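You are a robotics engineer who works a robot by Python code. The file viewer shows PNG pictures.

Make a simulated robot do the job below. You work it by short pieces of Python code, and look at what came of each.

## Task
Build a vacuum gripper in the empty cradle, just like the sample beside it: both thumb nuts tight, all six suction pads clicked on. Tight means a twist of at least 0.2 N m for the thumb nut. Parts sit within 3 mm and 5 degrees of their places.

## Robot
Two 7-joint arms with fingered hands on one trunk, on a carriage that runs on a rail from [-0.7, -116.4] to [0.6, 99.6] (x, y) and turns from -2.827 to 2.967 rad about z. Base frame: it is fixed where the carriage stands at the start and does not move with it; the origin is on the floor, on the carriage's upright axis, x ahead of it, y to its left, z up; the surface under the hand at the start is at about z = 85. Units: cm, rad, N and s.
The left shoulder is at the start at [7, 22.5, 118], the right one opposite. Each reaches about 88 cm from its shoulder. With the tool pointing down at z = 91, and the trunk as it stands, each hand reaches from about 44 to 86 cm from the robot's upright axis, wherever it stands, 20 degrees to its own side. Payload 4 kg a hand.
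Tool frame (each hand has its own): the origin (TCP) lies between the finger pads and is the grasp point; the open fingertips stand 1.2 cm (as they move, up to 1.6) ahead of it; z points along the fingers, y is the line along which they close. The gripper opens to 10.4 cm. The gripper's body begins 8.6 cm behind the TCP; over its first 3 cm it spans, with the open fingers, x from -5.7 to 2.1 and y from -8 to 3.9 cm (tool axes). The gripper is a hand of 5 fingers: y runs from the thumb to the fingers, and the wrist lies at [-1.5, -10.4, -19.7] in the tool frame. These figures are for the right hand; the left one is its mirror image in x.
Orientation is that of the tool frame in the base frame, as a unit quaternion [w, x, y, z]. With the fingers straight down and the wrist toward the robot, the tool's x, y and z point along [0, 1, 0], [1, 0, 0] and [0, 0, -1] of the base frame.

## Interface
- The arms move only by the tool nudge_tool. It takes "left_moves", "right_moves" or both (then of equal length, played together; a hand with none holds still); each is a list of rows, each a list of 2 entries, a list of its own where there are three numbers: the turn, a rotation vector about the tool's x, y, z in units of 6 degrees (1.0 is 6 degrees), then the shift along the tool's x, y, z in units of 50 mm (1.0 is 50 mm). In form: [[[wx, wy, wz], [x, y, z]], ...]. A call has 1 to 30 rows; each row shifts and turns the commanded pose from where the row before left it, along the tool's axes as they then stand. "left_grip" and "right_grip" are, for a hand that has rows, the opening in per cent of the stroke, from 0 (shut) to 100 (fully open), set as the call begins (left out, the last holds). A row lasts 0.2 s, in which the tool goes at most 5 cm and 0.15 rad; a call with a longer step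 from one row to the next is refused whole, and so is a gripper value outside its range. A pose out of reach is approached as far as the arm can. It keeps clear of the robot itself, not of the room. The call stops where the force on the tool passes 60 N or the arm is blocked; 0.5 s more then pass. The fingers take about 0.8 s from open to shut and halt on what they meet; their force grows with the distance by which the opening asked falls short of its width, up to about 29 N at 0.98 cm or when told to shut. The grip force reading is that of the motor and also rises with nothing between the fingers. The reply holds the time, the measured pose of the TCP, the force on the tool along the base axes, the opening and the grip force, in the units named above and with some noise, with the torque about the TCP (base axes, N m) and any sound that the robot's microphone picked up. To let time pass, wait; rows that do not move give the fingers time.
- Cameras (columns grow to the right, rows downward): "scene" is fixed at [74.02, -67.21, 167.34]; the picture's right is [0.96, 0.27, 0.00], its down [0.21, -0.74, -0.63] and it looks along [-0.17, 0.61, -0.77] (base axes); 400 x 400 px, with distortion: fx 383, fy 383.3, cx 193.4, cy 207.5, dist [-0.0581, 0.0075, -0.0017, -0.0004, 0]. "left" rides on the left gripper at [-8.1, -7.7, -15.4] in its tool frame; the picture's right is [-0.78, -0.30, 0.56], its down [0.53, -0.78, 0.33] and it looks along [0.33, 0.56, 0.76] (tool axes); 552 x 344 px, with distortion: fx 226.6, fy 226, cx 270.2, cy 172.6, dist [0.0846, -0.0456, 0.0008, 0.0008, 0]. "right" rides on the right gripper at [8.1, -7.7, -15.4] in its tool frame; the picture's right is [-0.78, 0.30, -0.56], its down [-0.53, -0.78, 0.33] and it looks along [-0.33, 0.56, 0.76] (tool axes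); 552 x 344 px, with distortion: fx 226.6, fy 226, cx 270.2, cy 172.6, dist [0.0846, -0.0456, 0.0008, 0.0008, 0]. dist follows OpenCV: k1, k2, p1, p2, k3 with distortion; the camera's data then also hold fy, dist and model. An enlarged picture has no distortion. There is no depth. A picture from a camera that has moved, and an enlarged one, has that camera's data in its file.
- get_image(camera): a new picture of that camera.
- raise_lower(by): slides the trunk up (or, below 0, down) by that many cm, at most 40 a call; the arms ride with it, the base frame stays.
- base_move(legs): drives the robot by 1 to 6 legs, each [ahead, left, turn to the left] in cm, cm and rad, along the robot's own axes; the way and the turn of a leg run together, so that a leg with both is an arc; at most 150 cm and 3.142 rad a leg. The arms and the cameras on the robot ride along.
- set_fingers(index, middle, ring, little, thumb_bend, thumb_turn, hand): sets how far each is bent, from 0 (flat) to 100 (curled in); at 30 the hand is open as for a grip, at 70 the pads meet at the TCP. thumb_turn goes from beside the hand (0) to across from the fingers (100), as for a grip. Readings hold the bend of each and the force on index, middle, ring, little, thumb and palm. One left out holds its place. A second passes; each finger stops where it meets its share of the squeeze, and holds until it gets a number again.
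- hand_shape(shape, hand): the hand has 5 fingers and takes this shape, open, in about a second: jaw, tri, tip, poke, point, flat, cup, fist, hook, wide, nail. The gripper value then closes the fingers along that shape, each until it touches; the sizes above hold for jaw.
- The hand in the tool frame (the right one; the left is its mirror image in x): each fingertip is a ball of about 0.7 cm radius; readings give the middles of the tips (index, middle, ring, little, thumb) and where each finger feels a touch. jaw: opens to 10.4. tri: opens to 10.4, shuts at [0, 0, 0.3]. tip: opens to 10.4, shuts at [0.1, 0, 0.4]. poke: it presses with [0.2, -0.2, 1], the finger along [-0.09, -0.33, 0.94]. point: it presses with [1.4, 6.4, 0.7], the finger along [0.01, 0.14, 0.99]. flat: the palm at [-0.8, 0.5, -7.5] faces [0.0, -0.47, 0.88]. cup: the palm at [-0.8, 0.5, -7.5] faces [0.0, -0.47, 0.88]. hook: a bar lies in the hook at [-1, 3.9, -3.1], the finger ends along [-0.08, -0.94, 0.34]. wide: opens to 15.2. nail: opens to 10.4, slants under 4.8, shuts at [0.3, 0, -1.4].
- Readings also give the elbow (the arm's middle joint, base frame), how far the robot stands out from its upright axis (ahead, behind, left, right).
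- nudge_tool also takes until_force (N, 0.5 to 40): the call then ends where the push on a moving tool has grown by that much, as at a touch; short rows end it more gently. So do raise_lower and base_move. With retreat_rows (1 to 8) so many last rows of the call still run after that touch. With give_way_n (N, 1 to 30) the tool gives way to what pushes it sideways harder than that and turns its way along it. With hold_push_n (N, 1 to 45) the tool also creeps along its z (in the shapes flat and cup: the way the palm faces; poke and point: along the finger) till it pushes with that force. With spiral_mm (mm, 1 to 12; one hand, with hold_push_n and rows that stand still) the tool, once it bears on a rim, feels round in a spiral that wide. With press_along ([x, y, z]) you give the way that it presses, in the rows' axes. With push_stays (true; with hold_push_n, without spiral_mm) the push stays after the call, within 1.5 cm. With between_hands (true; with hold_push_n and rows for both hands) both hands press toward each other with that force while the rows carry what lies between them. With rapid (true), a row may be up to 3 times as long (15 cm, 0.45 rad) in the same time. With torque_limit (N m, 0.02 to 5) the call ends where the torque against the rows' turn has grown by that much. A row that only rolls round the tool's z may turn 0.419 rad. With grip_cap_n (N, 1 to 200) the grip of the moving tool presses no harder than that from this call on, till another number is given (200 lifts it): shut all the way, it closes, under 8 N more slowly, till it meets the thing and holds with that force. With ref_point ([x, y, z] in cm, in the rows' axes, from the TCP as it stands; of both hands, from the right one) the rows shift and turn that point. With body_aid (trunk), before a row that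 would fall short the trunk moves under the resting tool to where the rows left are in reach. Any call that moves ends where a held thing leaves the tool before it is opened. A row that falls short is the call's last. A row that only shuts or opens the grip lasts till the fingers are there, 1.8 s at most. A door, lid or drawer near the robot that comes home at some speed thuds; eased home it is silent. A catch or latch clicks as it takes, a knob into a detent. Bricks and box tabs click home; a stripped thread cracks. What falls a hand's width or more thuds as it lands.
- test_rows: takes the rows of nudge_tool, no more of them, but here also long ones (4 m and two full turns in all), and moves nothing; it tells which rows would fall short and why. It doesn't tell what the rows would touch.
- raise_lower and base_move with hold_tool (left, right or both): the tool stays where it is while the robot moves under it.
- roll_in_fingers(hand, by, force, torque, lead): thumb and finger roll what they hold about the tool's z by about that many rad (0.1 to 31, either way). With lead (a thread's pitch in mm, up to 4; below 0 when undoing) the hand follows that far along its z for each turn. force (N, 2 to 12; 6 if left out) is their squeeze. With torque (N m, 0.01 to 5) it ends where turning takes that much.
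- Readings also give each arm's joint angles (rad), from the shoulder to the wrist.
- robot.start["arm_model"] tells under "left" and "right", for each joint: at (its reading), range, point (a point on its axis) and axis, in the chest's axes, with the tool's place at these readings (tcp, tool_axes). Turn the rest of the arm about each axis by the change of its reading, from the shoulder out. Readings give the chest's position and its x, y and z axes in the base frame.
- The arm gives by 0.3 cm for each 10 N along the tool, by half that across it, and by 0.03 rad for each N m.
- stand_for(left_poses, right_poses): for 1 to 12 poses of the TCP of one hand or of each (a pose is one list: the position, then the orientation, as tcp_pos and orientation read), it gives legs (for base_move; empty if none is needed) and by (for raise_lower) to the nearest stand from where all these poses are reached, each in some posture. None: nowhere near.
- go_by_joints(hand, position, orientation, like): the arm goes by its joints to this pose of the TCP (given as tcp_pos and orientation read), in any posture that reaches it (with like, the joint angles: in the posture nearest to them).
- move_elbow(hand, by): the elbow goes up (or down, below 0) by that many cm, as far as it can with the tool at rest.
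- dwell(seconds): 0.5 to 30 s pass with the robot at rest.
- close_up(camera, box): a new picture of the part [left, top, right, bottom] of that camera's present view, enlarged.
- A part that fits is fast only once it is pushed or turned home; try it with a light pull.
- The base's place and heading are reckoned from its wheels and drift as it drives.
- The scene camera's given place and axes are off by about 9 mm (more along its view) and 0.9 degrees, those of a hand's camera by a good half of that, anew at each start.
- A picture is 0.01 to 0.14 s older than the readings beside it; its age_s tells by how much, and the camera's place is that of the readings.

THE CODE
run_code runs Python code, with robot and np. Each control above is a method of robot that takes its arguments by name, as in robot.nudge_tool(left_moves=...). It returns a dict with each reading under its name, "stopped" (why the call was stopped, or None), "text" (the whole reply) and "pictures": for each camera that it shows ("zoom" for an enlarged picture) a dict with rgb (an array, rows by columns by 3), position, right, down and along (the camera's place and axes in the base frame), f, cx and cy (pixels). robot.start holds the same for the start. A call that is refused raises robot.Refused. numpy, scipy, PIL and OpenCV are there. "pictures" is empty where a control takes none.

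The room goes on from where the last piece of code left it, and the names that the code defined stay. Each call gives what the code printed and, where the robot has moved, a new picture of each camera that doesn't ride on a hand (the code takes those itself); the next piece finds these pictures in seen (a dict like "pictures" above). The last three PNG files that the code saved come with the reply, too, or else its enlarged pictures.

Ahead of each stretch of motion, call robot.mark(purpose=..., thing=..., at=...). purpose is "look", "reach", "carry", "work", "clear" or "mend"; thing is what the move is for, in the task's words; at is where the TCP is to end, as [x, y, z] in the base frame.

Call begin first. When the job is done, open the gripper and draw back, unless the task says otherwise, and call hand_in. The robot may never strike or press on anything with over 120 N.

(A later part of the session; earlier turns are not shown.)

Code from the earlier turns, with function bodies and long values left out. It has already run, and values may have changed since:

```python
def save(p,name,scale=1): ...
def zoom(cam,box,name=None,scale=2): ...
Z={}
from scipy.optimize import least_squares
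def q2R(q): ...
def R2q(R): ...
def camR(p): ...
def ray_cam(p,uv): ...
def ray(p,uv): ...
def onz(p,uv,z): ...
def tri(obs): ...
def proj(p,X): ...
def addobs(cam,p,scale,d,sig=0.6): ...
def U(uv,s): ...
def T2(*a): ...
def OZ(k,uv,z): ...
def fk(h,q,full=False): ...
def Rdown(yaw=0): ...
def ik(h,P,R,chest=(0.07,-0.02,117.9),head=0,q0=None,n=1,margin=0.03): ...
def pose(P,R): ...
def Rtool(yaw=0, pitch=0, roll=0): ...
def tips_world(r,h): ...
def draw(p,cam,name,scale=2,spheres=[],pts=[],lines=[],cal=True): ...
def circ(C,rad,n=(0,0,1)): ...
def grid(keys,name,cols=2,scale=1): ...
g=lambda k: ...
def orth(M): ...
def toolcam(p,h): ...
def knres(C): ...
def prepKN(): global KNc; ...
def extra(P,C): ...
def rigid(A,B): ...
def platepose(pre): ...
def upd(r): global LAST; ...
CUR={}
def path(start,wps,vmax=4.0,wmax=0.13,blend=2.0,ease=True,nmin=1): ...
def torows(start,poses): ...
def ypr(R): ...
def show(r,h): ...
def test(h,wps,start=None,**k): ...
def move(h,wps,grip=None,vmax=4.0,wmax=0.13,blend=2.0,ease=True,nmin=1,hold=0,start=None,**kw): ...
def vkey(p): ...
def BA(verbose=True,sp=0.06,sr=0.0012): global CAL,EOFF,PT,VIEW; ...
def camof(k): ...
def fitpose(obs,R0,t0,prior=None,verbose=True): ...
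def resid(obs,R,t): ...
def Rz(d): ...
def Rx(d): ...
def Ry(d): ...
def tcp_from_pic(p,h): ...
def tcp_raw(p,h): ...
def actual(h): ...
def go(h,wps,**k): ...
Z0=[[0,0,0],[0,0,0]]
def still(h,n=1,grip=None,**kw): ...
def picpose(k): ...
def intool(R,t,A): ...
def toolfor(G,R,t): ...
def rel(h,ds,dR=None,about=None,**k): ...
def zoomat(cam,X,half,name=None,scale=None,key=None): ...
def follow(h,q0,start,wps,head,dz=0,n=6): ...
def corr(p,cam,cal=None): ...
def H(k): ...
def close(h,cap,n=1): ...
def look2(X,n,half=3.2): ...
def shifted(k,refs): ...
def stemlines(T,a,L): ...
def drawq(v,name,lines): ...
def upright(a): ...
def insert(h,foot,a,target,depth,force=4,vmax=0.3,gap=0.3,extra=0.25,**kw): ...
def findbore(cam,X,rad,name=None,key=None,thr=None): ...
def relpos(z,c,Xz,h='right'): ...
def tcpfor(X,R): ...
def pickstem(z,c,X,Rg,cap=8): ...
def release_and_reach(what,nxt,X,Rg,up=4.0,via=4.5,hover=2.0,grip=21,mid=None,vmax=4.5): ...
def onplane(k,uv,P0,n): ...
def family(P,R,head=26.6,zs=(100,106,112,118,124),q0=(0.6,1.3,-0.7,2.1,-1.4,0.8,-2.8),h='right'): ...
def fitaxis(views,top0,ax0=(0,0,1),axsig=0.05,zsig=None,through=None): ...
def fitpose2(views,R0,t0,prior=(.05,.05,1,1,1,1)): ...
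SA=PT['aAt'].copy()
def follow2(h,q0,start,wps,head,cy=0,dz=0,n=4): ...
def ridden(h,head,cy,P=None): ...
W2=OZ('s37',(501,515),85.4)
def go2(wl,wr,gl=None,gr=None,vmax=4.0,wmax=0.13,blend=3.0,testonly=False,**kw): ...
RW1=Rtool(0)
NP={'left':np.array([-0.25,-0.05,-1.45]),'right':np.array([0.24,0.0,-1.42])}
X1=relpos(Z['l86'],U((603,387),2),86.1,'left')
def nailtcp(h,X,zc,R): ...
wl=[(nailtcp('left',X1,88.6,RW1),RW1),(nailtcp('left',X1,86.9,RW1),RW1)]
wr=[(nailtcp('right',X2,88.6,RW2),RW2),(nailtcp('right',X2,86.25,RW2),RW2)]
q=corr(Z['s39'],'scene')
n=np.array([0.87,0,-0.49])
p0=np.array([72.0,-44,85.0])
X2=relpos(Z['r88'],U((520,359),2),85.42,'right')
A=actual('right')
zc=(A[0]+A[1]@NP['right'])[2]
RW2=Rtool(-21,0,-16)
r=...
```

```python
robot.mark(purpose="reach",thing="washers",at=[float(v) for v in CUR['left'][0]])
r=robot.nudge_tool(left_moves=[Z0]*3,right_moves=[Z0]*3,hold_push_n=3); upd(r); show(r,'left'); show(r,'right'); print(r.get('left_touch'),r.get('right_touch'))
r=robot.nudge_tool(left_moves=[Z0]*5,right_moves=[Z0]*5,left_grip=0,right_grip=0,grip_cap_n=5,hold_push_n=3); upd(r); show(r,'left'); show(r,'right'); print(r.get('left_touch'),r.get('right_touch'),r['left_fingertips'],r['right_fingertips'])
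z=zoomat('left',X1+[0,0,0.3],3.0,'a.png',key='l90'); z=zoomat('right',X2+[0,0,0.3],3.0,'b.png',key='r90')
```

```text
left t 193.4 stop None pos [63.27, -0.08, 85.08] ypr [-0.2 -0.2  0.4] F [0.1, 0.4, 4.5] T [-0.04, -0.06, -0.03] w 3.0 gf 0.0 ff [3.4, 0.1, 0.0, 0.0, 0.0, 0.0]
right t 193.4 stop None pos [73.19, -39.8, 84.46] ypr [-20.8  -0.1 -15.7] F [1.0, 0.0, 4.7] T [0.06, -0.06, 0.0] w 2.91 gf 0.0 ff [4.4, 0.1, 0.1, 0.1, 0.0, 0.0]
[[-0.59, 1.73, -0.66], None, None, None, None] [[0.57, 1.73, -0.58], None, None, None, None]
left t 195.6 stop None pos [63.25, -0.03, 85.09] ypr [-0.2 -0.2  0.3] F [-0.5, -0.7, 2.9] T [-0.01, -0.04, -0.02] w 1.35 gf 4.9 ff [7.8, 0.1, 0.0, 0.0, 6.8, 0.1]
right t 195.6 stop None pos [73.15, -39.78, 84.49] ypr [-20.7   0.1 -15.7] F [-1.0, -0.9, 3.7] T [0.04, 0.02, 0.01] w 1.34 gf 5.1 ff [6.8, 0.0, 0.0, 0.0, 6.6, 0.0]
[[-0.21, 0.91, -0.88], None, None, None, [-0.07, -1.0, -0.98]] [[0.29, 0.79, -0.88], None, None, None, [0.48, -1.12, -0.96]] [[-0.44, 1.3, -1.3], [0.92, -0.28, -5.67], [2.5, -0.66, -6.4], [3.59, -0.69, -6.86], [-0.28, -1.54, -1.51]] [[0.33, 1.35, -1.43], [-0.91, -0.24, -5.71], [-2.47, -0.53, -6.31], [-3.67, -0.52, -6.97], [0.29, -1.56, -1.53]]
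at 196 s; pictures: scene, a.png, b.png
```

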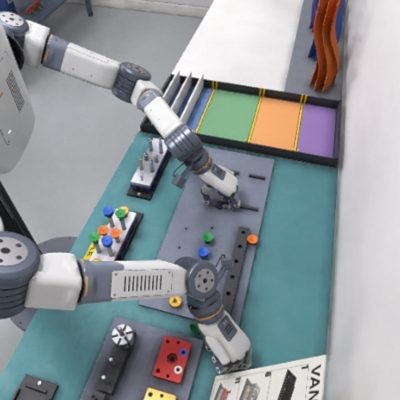

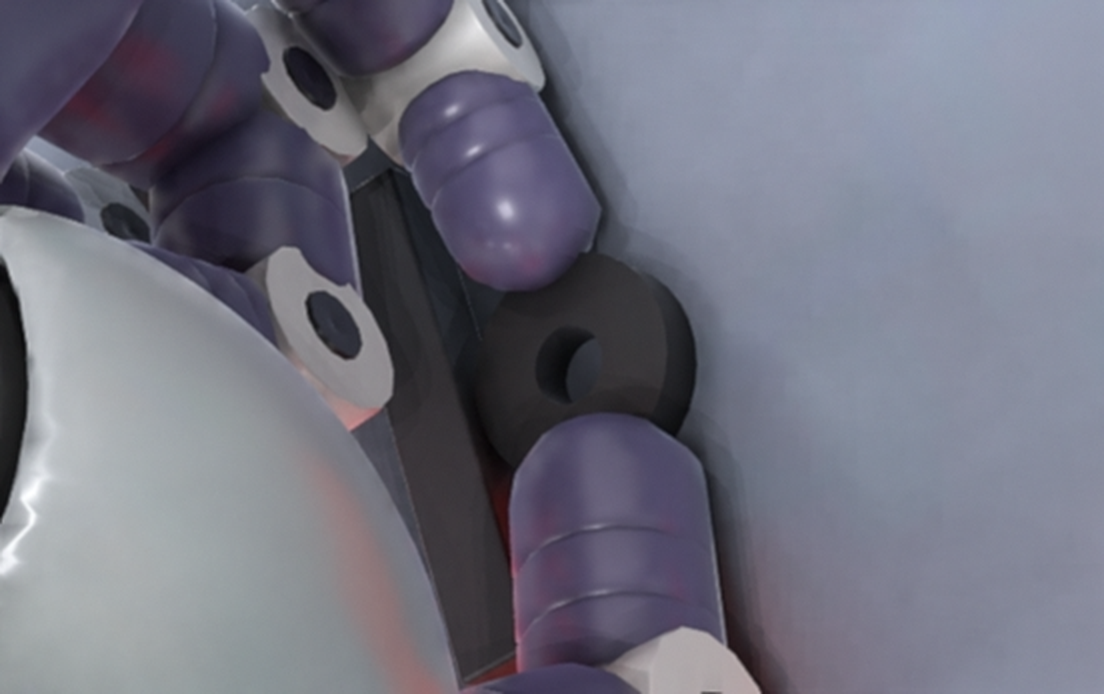

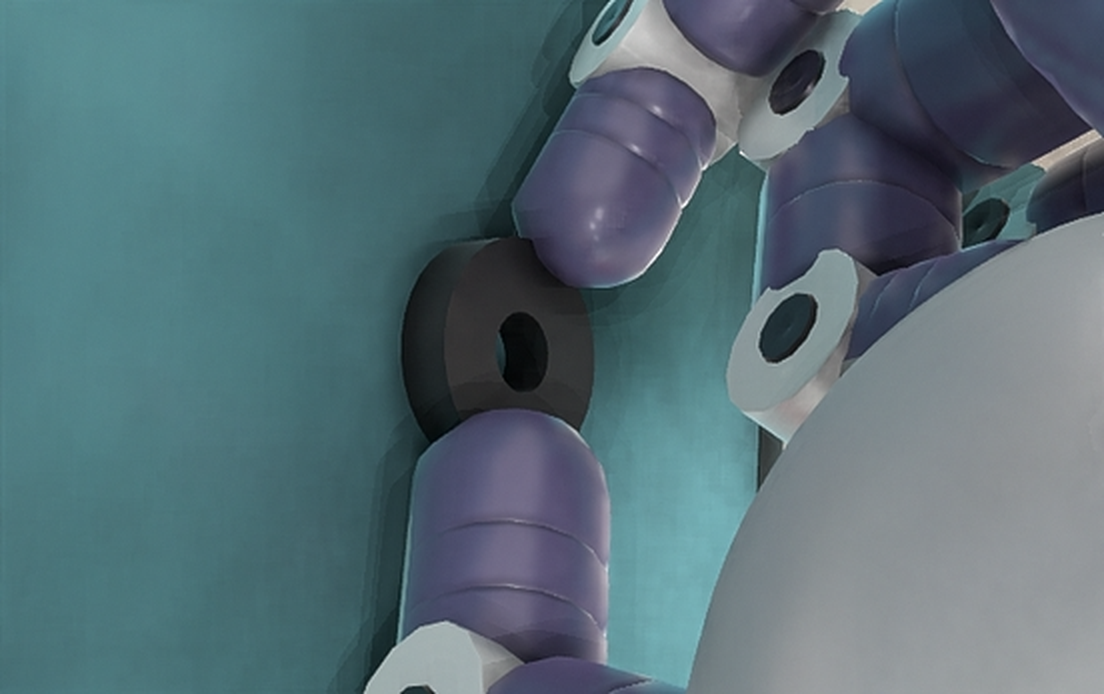

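```python
robot.mark(purpose="carry",thing="washers",at=[40.6,17.2,88.0])
AL,AR=actual('left'),actual('right'); RWl,RWr=AL[1],AR[1]
r=go2([(AL[0]+[0,0,3.0],AL[1])],[(AR[0]+[0,0,3.0],AR[1])],vmax=0.8)
print(r.get('left_touch'),r.get('right_touch'))
z=zoomat('left',CUR['left'][0]+[0,0,1.0],2.4,'a.png',key='l91'); z=zoomat('right',CUR['right'][0]+[0,0.4,1.0],2.4,'b.png',key='r91')
```

```text
left t 197.0 stop None pos [63.36, 0.07, 87.93] ypr [-0.2  0.   0.3] F [0.1, 0.7, 0.9] T [0.0, 0.02, 0.0] w 1.27 gf 5.1 ff [4.5, 0.0, 0.0, 0.0, 4.7, 0.0]
   rows 5 err [ 0.09  0.09 -0.21] tips [[-0.28, 1.25, -1.35], [0.87, -0.18, -5.76], [2.5, -0.66, -6.4], [3.65, -0.61, -6.91], [-0.28, -1.54, -1.51]] q [1.129, 0.098, -1.243, 1.319, 0.572, -1.293, 0.897] elbow [31.18, 24.58, 104.25]
right t 197.0 stop None pos [73.28, -39.59, 87.38] ypr [-20.8   0.2 -15.7] F [0.2, -0.2, 0.7] T [-0.03, -0.02, -0.01] w 1.28 gf 4.8 ff [4.7, 0.1, 0.0, 0.0, 4.7, 0.1]
   rows 5 err [ 0.13  0.12 -0.1 ] tips [[0.33, 1.32, -1.35], [-0.91, -0.24, -5.71], [-2.48, -0.59, -6.43], [-3.67, -0.52, -6.97], [0.29, -1.56, -1.53]] q [1.688, 0.911, -2.117, 1.344, -2.154, 1.1, -1.906] elbow [39.9, -47.71, 119.79]
[[-0.11, 0.78, -0.86], None, None, None, [-0.01, -1.03, -0.84]] [[0.3, 0.84, -0.74], None, None, None, [0.41, -1.0, -0.82]]
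at 197 s; pictures: scene, a.png, b.png
```

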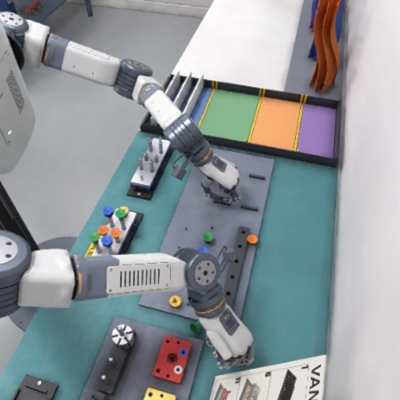

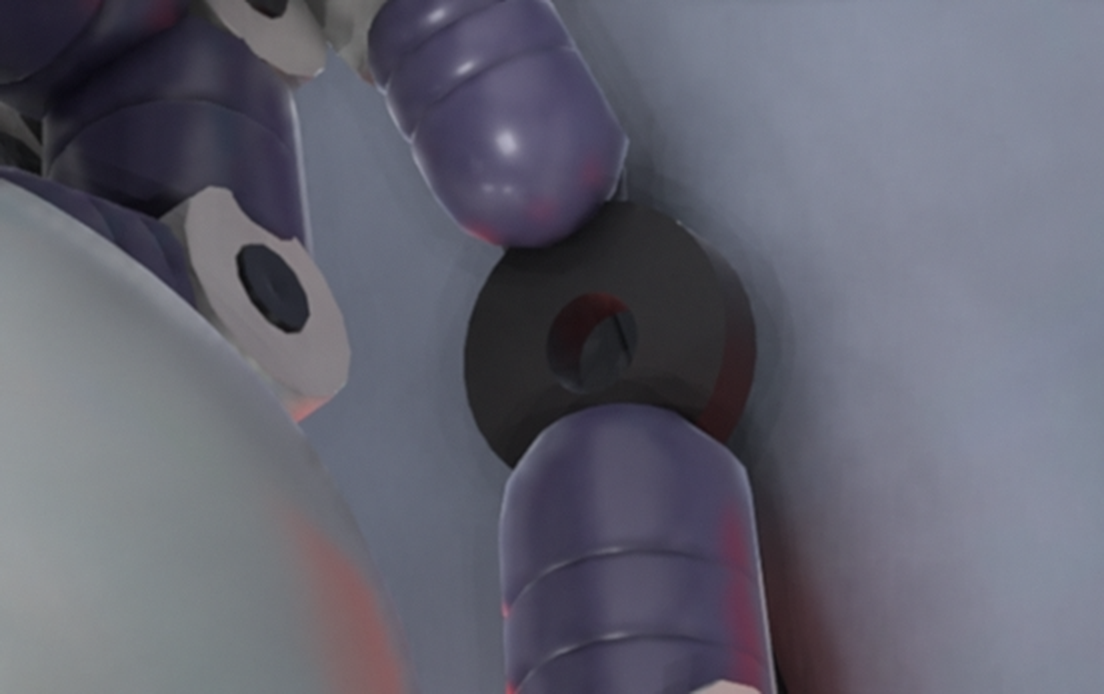

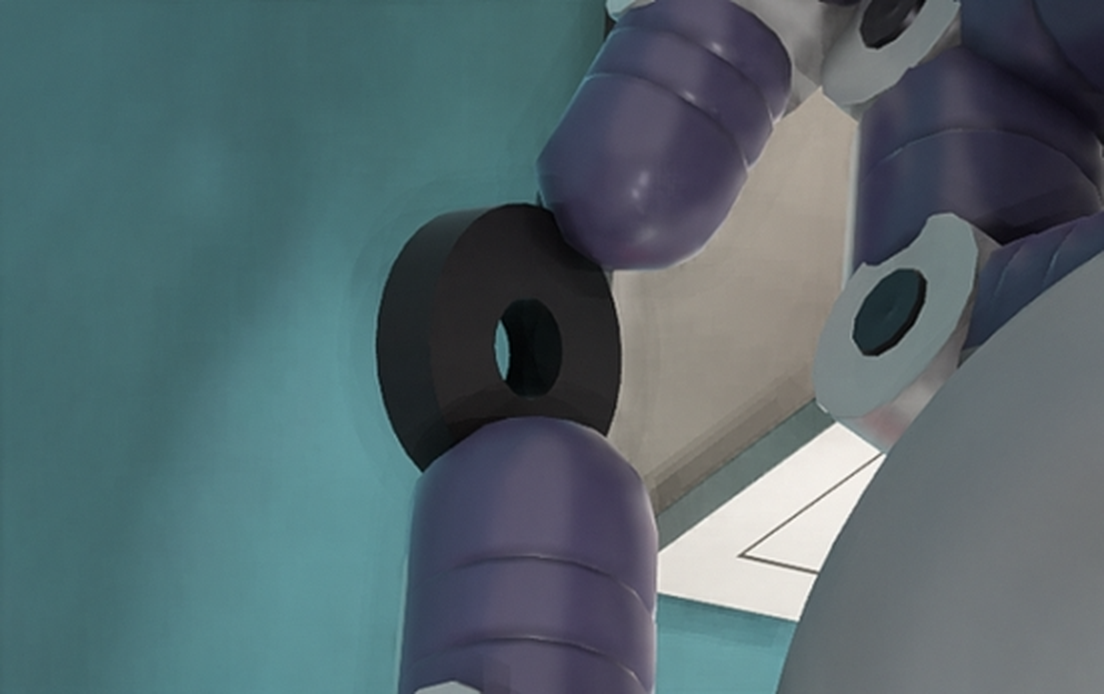

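```python
def bright(k,name,g=0.45,lo=15,hi=140,lines=[],pts=[]):
    p=dict(Z[k]); im=np.clip((np.asarray(p['rgb']).astype(float)-lo)/(hi-lo),0,1)**g*255; p['rgb']=im.astype(np.uint8)
    draw(p,camof(k),name,2.5 if k[0]=='s' else 2,lines=lines,pts=pts)
bright('l91','a.png',0.9,20,90); bright('r91','b.png',0.9,10,80)
```

```text
at 197 s; pictures: a.png, b.png
```

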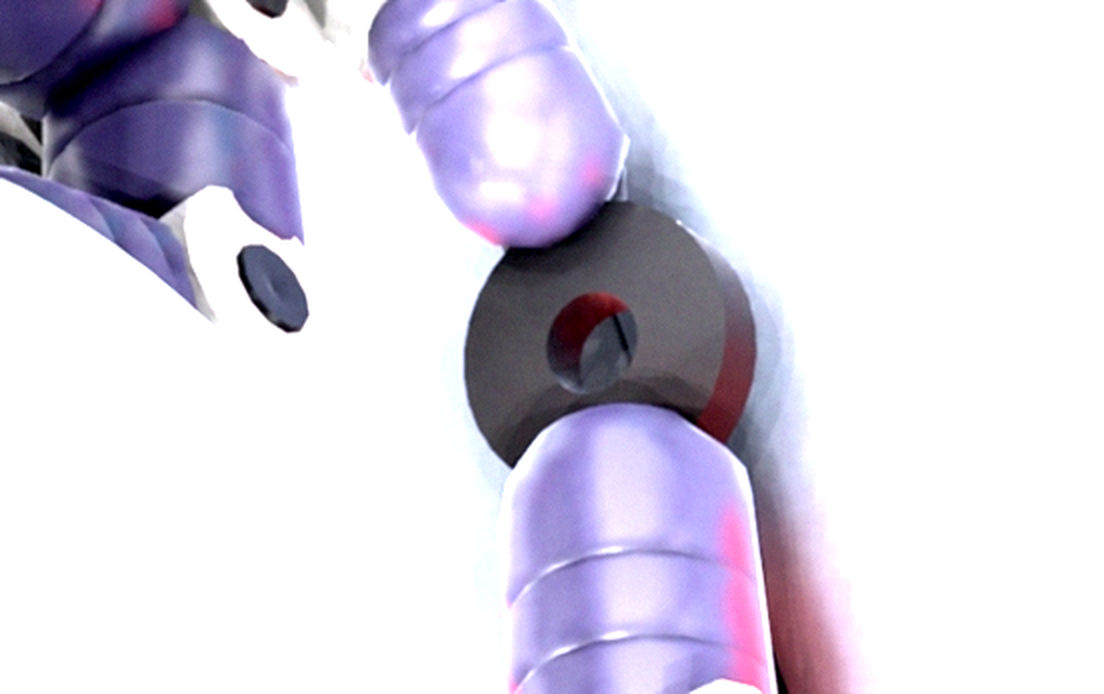

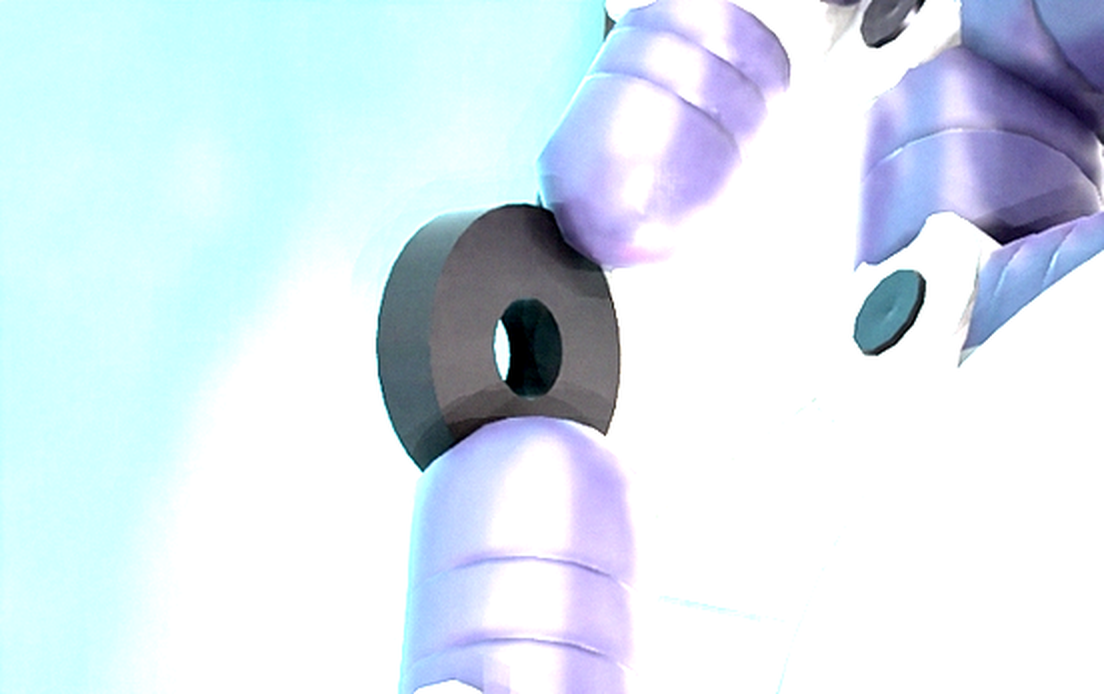

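```python
def fitrings(k,rings,top0,ax0=(0,0,1),mid=None,axsig=0.3,show=None,free=None,refs=None):
    """rings: list of (radius, depth, [pixels]); distances measured in the picture. mid: (point, depth, sigma)"""
    q,sc=shifted(k,refs); ax0=np.array(ax0,float); ax0/=np.linalg.norm(ax0); e1=np.cross(ax0,[0.3,0.9,0.1]); e1/=np.linalg.norm(e1); e2=np.cross(ax0,e1)
    def un(x):
        a=ax0+x[3]*e1+x[4]*e2; return top0+x[:3],a/np.linalg.norm(a)
    t=np.linspace(0,2*np.pi,361)[:,None]
    def f(x):
        T,a=un(x); u=np.cross(a,e2); u/=np.linalg.norm(u); v=np.cross(a,u); res=[]
        for rad,dp,px in rings:
            C=(proj(q,T-dp*a+rad*(np.cos(t)*u+np.sin(t)*v))+0.5)*sc-0.5
            for p_ in px:
                d=C-np.array(p_); i=min(np.argmin((d*d).sum(1)),359); e=C[i+1]-C[i]; e/=np.linalg.norm(e); res.append((d[i,0]*e[1]-d[i,1]*e[0])/1.5)
        if mid is not None: res+=list((T-mid[1]*a-mid[0])/mid[2])
        return np.r_[res,x[3:]/axsig]
    s=least_squares(f,np.zeros(5),diff_step=None,x_scale=0.1); T,a=un(s.x)
    print(k,'top',T,'axis',a,'tilt %.1f'%np.degrees(np.arccos(abs(a[2]))),'res',s.fun.round(1))
    if show: draw(dict(Z[k],**{n:q[n] for n in ['position','right','down','along']}),camof(k),show,sc,lines=[circ(T-dp*a,rad,a) for rad,dp,_ in rings],cal=False)
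    return T,a
Pl,Rl=picpose('l91'); Pr,Rr=picpose('r91')
ml=Pl+Rl@np.array([-0.06,-0.12,-0.85]); mr=Pr+Rr@np.array([0.35,-0.08,-0.78])
for th in [0.5,0.55]:
    Tl,al=fitrings('l91',[(1.0,0,[(464,360),(480,290),(490,440),(640,203),(690,232),(727,320),(712,395)]),(1.0,th,[(756,340),(746,398),(740,280)]),(0.34,0,[(547,348),(598,292),(637,335),(585,392)]),(0.34,th,[(581,360),(600,322)])],ml+[0,0,0.2],mid=(ml,0.2,0.15),show='a.png')
    Tr,ar=fitrings('r91',[(1.0,0,[(430,340),(445,268),(519,204),(620,355),(610,425),(440,405)]),(1.0,th,[(377,340),(396,262),(395,425)]),(0.34,0,[(495,345),(527,298),(562,348),(531,398)]),(0.34,th,[(510,352)])],mr+[0,0,0.2],mid=(mr,0.2,0.15),show='b.png')
    print(' in tool',Rl.T@(Tl-Pl),Rl.T@al,Rr.T@(Tr-Pr),Rr.T@ar)
```

```text
l91 top [63.349 -0.178 88.883] axis [-0.027 -0.12   0.992] tilt 7.0 res [-0.  -0.1 -1.4 -0.1  0.2  0.6  0.1 -0.2 -1.  -0.6  0.6  0.2  0.   0.8  0.  -0.4  1.1 -0.  -1.8 -0.   0.4]
r91 top [ 73.362 -39.295  87.983] axis [-0.014  0.008  1.   ] tilt 0.9 res [ 0.5 -0.6 -0.3 -0.9 -0.1  0.   0.3  0.1 -1.3  1.2  0.3  0.3  0.3  0.9  0.6 -0.2 -1.5  0.1 -0. ]
 in tool [-0.089  0.04  -0.783] [-0.113 -0.026 -0.993] [ 0.364  0.013 -0.753] [-0.27  -0.021 -0.963]
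l91 top [63.414 -0.117 88.767] axis [-0.045 -0.139  0.989] tilt 8.4 res [-0.7 -1.2 -1.   0.4  0.7  0.6 -0.  -0.8 -1.8 -0.4  0.2 -0.   0.1  1.4  0.5  0.1  1.6  0.4 -2.5 -0.   0.5]
r91 top [ 73.42  -39.524  87.791] axis [-0.027  0.027  0.999] tilt 2.2 res [ 0.9  0.3  0.6 -2.1 -0.3  0.5 -1.4 -0.9 -2.5  1.9  0.2 -0.6  1.5  2.1  1.  -1.7 -2.8  0.1 -0.1]
 in tool [-0.029  0.104 -0.667] [-0.132 -0.044 -0.99 ] [ 0.229  0.15  -0.516] [-0.257 -0.04  -0.966]
at 197 s; pictures: a.png, b.png
```

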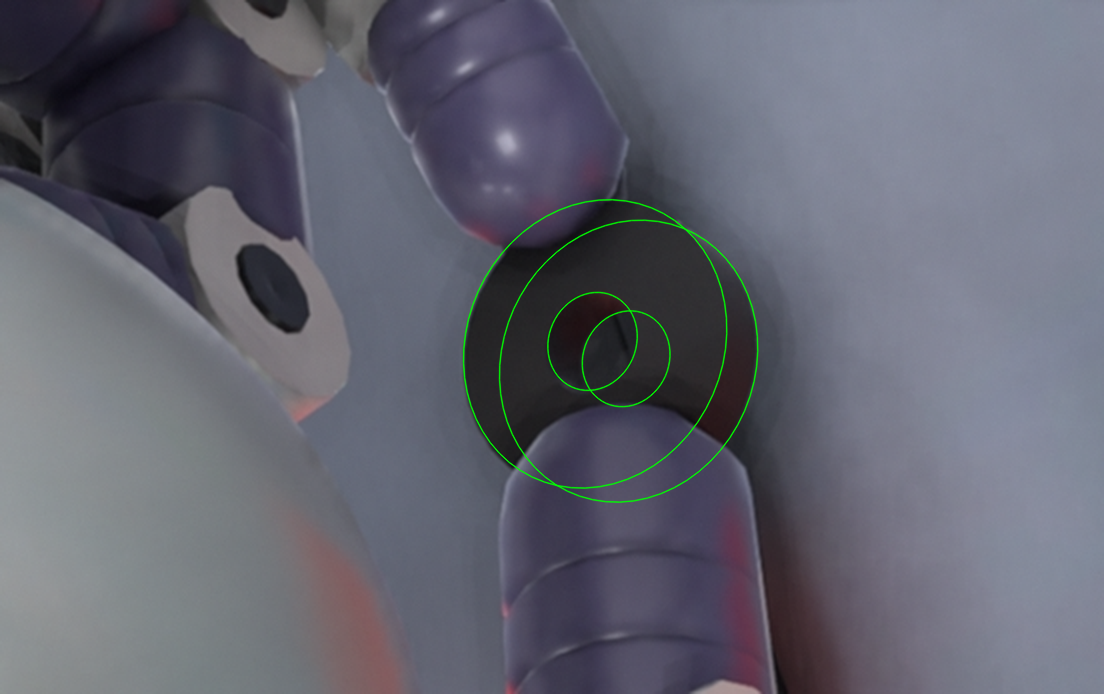

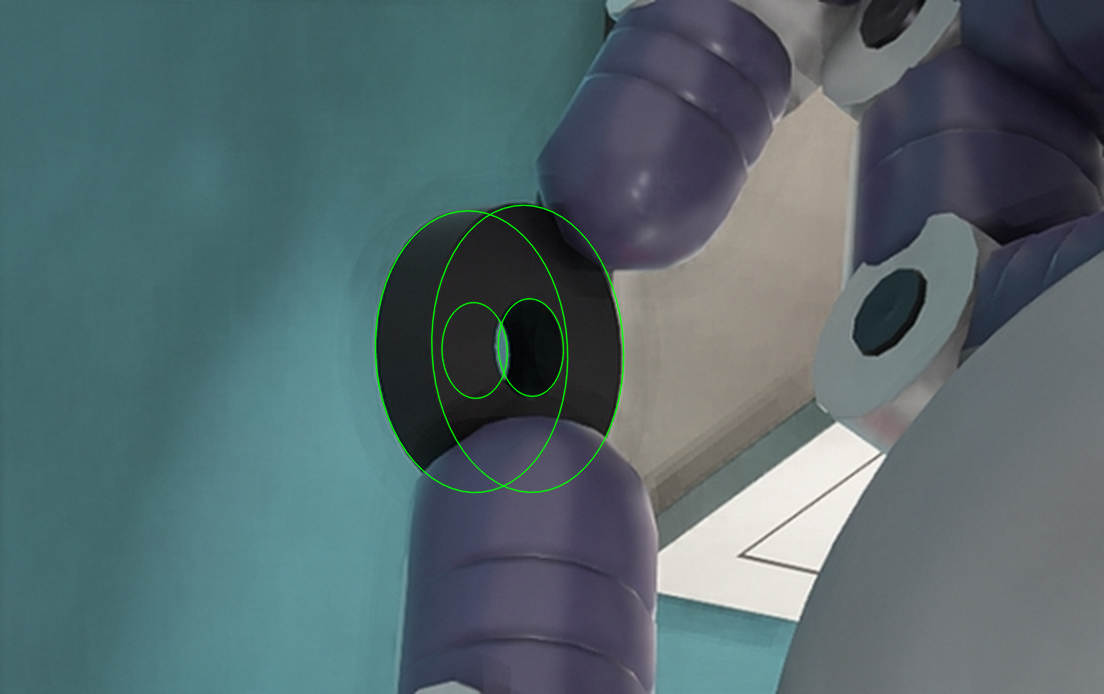

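```python
WL=(np.array([-0.22,-0.09,-1.04]),np.array([-0.113,-0.026,-0.993])); WR=(np.array([0.43,-0.06,-0.89]),np.array([-0.27,-0.021,-0.963]))
def posefor(G,X,Rnom):
    """tool pose that puts the held point G[0] at X with the held axis G[1] upright"""
    R=upright(Rnom@G[1])@Rnom; return np.array(X)-R@G[0],R
Pa,Ra_=posefor(WL,SA+[0,0,1.0],Rtool(0)); print(Pa,ypr(Ra_))
w=[(np.array([60,4,92.5]),CUR['left'][1]),(Pa+[4,0.3,2.0],Ra_),(Pa+[0.3,0,1.2],Ra_),(Pa,Ra_)]
print(test('left',w+[(Pa-[0,0,2.5],Ra_)]))
robot.mark(purpose="carry",thing="washer",at=[float(v) for v in Pa-[0,0,2.3]])
r=go('left',w,vmax=3.0,blend=3)
print(r.get('left_touch'),r['left_elbow'])
Z['l92']=robot.get_image(camera='left')['pictures']['left']
z=zoomat('left',SA+[0,-1.5,0.5],5.0,'a.png',key='l93'); z=zoomat('scene',SA+[0,0,0.5],6,'b.png',key='s40')
draw(Z['l92'],'left','c.png',2,pts=[PT[k] for k in ['aAt','aBt','t1n','t1f','t2n','t2f','t3n','t3f']])
```

```text
[40.653 17.312 90.403] [-0.085  1.49  -6.492]
every row is in reach
left fingertips at the last pose, as now bent (base frame): [[42.0, 17.0, 89.2], [40.6, 18.7, 93.5], [40.2, 20.4, 94.0], [40.2, 21.5, 94.4], [39.1, 17.0, 89.5]]
left t 200.2 stop None pos [40.4, 16.99, 90.43] ypr [ 0.2  1.5 -6.8] F [-0.1, 0.3, -0.1] T [-0.01, 0.01, -0.01] w 1.27 gf 5.4 ff [5.1, 0.0, 0.0, 0.0, 5.2, 0.1]
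   rows 13 err [-0.25 -0.32  0.03] [-0.31 -0.02  0.33]
[[0.04, 0.73, -0.9], None, None, None, [0.02, -1.13, -0.65]] [10.73, 45.38, 104.75]
at 200 s; pictures: scene, a.png, b.png, c.png
```

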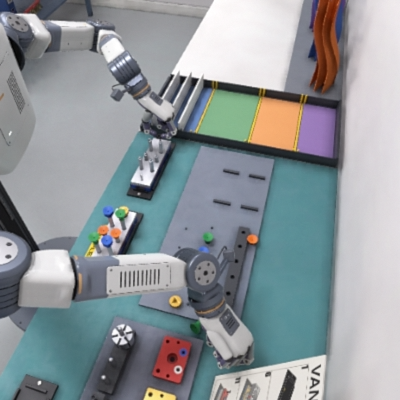

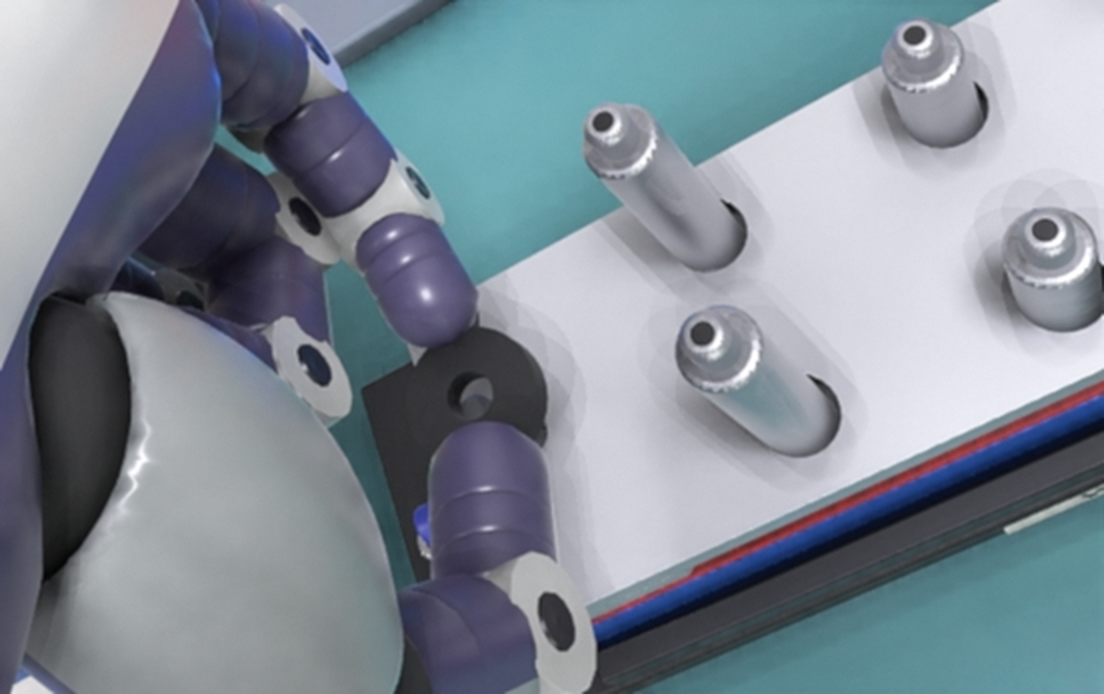

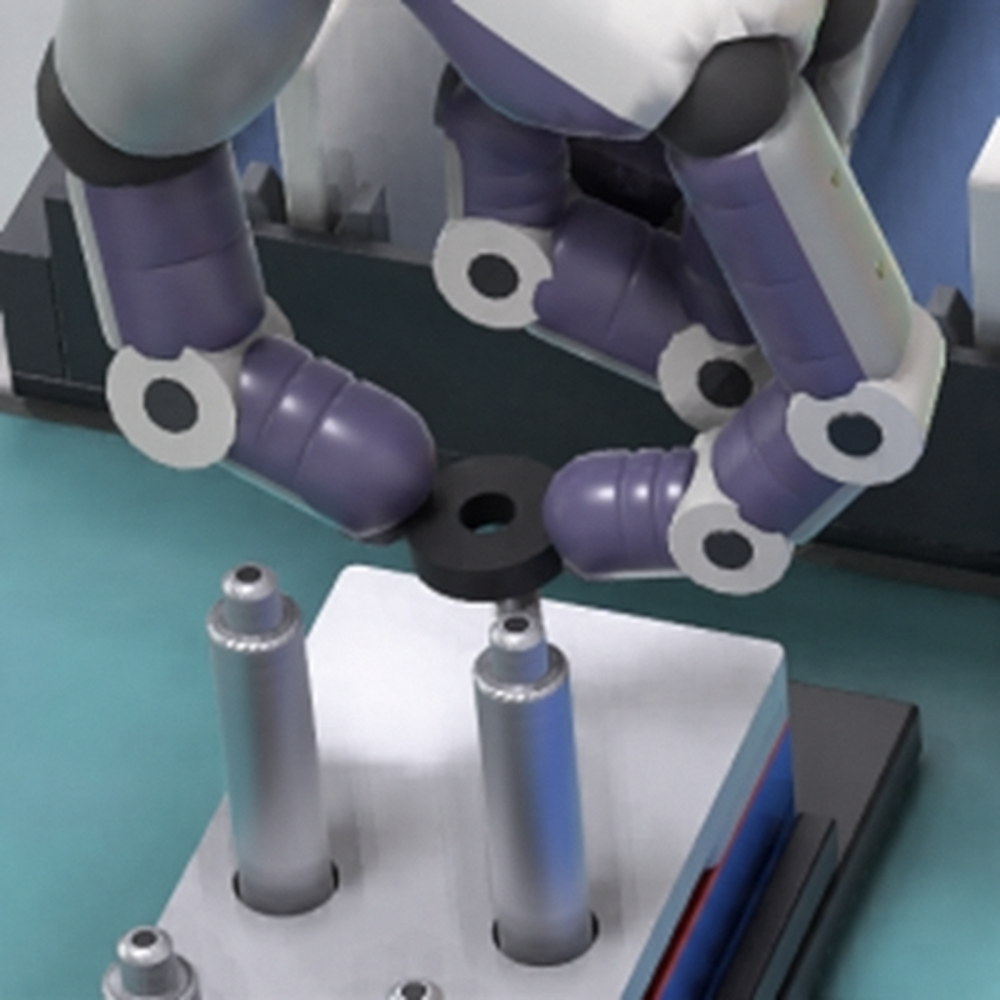

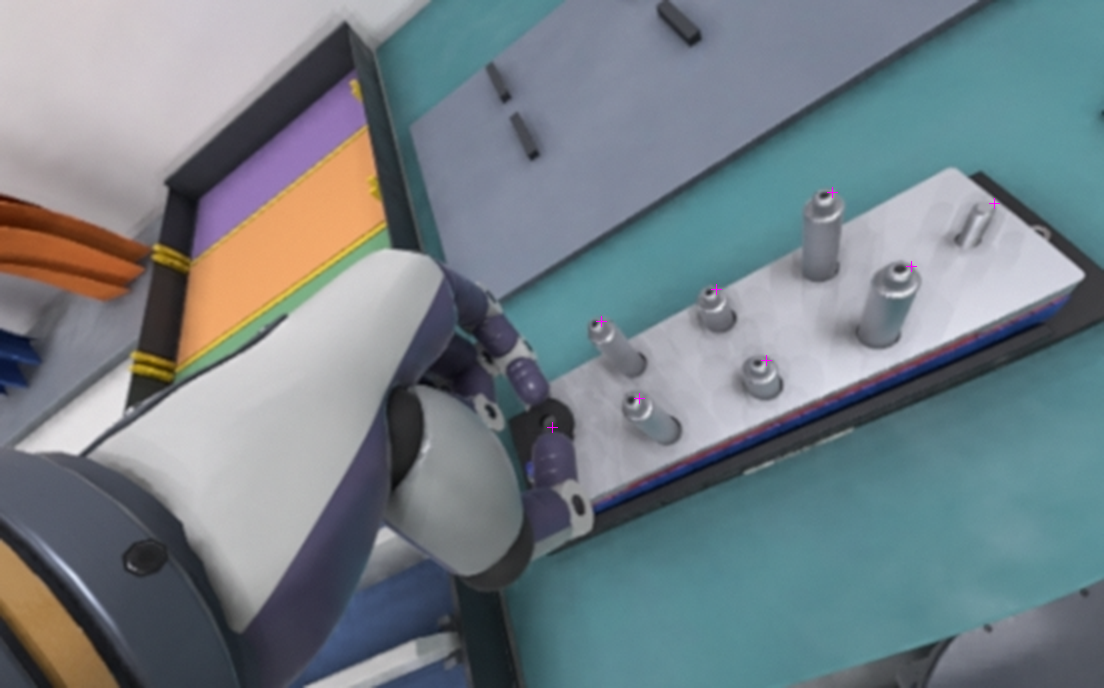

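```python
refl=[(PT['t1f'],(603,123)),(PT['t1n'],(702,333)),(PT['t2f'],(914,36)),(PT['t2n'],(1044,230))]
refs_=[(PT['t1n'],(248,574)),(PT['t1f'],(516,624)),(PT['t2n'],(143,939)),(PT['t2f'],(414,992))]
ql,_=shifted('l93',refl); qs,_=shifted('s40',refs_)
for q,rf,sc in [(ql,refl,2),(qs,refs_,2.5)]:
    print([((proj(q,X)[0]+0.5)*sc-0.5-uv).round(0) for X,uv in rf],'stud top px',(proj(q,SA)[0]+0.5)*sc-0.5)
Xw=tri([(ql,U((469,395),2)),(qs,U((486,511),2.5))]); print(Xw,SA)
Pp,Rp=picpose('l93'); sh=ql['position']-corr(Z['l93'],'left')['position']; print('model',Pp+sh+Rp@WL[0])
z=zoomat('left',Xw[0],1.8,key='l94'); bright('l94','a.png',0.8,15,150)
z=zoomat('scene',SA+[0,0,0.3],3,key='s41'); bright('s41','b.png',0.8,10,160)
```

```text
l93 shift [-0.029 -0.256  0.055]
   s40 shift [-0.01   0.013 -0.021]
[array([ 0., -0.]), array([1., 2.]), array([-1., -2.]), array([-1.,  0.])] stud top px [470.845 414.022]
[array([-1.,  1.]), array([-1., -0.]), array([ 0., -1.]), array([ 1., -0.])] stud top px [510.214 550.946]
(array([40.484, 16.818, 91.357]), [0.01, 0.01]) [40.59  17.211 90.463]
model [40.474 16.749 91.526]
at 200 s; pictures: a.png, b.png
```

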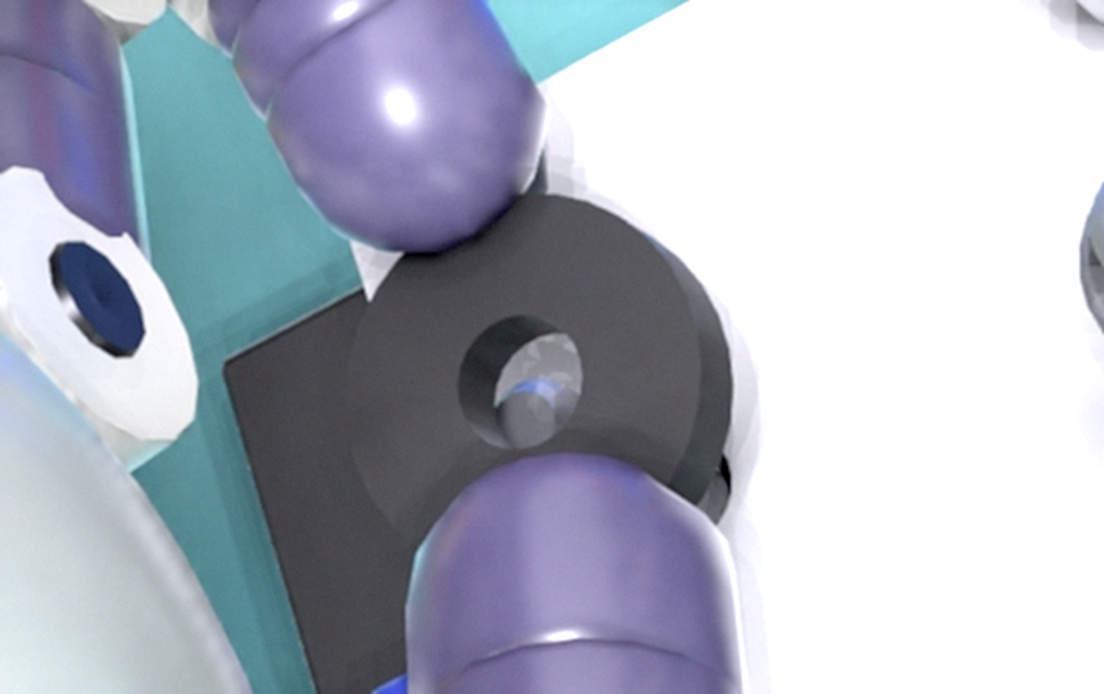

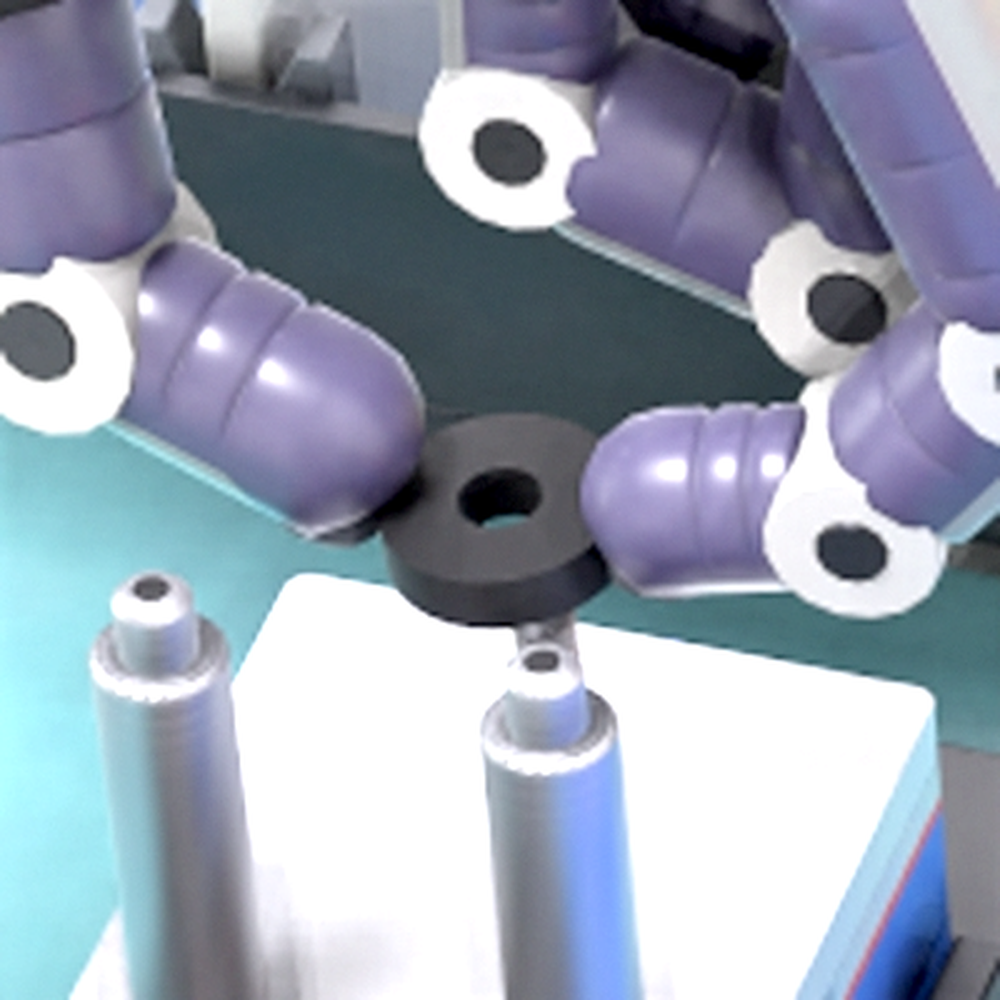

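```python
q94=corr(Z['l94'],'left'); Xs=SA
T,a=fitrings('l94',[(1.02,0,[(550,195),(620,215),(680,288),(702,375),(690,440),(368,300)]),(1.02,0.5,[(733,385),(720,320),(722,455)]),(0.345,0,[(458,385),(520,315),(582,378),(522,448)]),(0.345,0.5,[(495,400),(530,342)])],Xw[0],mid=(Xw[0],0,0.06),show='a.png',refs=[(Xw[0],(520,381))])
T2_,a2=fitrings('s41',[(1.02,0,[(500,413),(565,424),(440,430),(495,581),(560,566),(420,556)]),(1.02,0.5,[(500,625),(570,608),(420,603)]),(0.345,0,[(458,497),(500,467),(542,497),(500,527)]),(0.345,0.5,[(500,514)])],Xw[0],mid=(Xw[0],0,0.06),show='b.png',refs=[(Xw[0],(500,497))])
```

```text
l94 shift [ 0.034 -0.189 -0.054]
l94 top [40.555 16.904 91.193] axis [-0.064 -0.037  0.997] tilt 4.2 res [-2.2  0.3 -1.9  0.6 -0.  -1.5 -1.  -1.1 -1.6 -1.2  1.6  2.6 -0.6 -0.3  1.1  1.2  1.4 -2.7  0.2  0.2]
   s41 shift [-0.031 -0.009  0.005]
s41 top [40.488 16.85  91.358] axis [0.008 0.034 0.999] tilt 2.0 res [ 0.6 -0.7 -2.9  3.3  0.3 -2.2 -0.5 -2.9 -2.6  0.2  0.1 -1.7  3.4  2.   0.1  0.5  0.   0.  -0.1]
at 200 s; pictures: a.png, b.png
```

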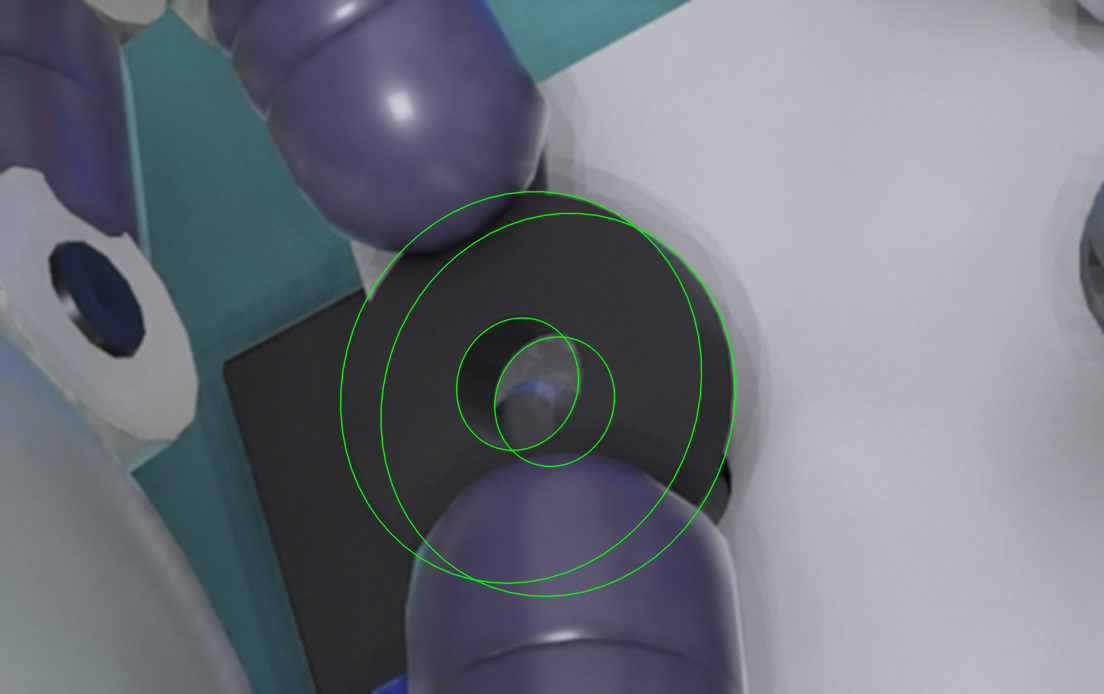

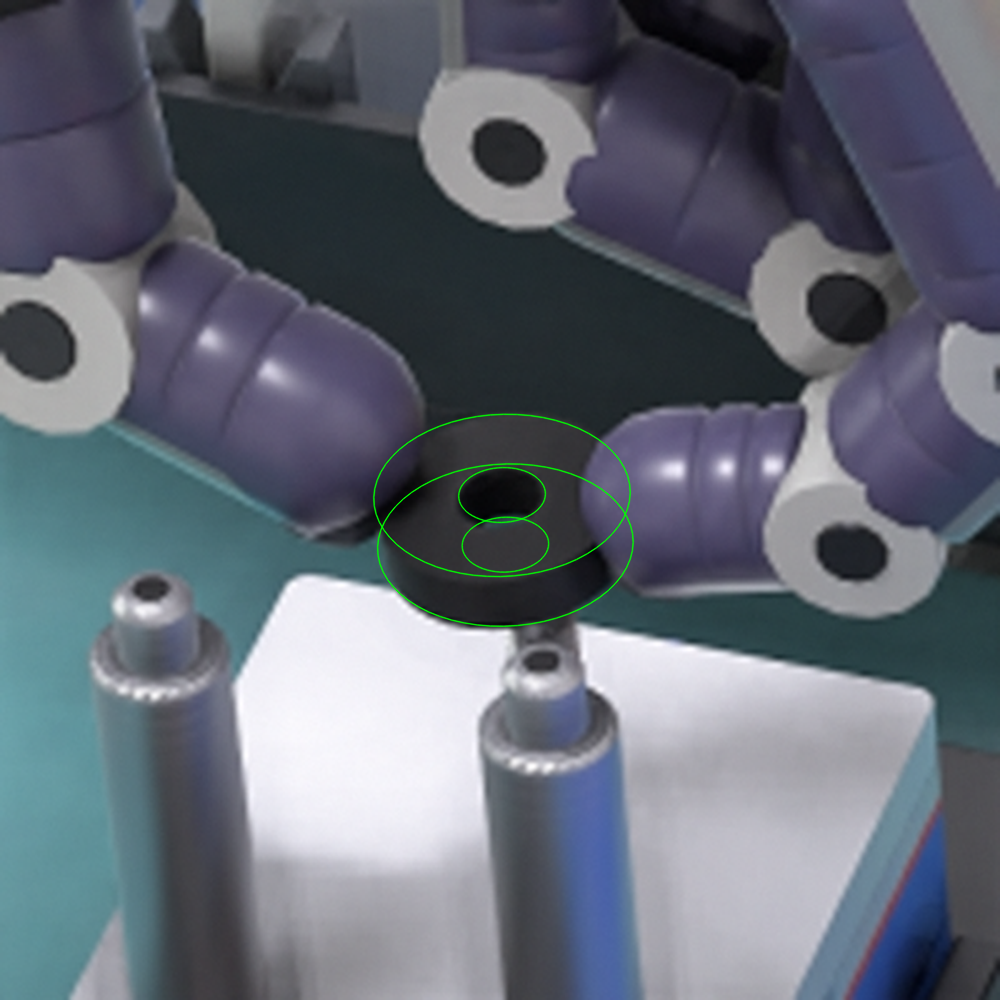

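```python
r=rel('left',[[0.14,0.39,-0.15]],vmax=0.5,until_force=3)
z=zoomat('left',SA+[0,-1.5,0.5],5.0,'a.png',key='l95'); z=zoomat('scene',SA+[0,0,0.5],6,'b.png',key='s42')
z=zoomat('left',SA+[0,0,0.6],1.8,key='l96'); bright('l96','c.png',0.8,15,150)
```

```text
left t 200.8 stop None pos [40.78, 17.47, 90.21] ypr [ 0.2  1.5 -6.8] F [0.1, -0.3, -1.0] T [-0.02, 0.01, -0.01] w 1.27 gf 5.3 ff [5.1, 0.0, 0.0, 0.1, 5.4, 0.0]
   rows 1 err [ 0.12  0.01 -0.06] [-0.04 -0.01 -0.11]
at 201 s; pictures: scene, a.png, b.png, c.png
```

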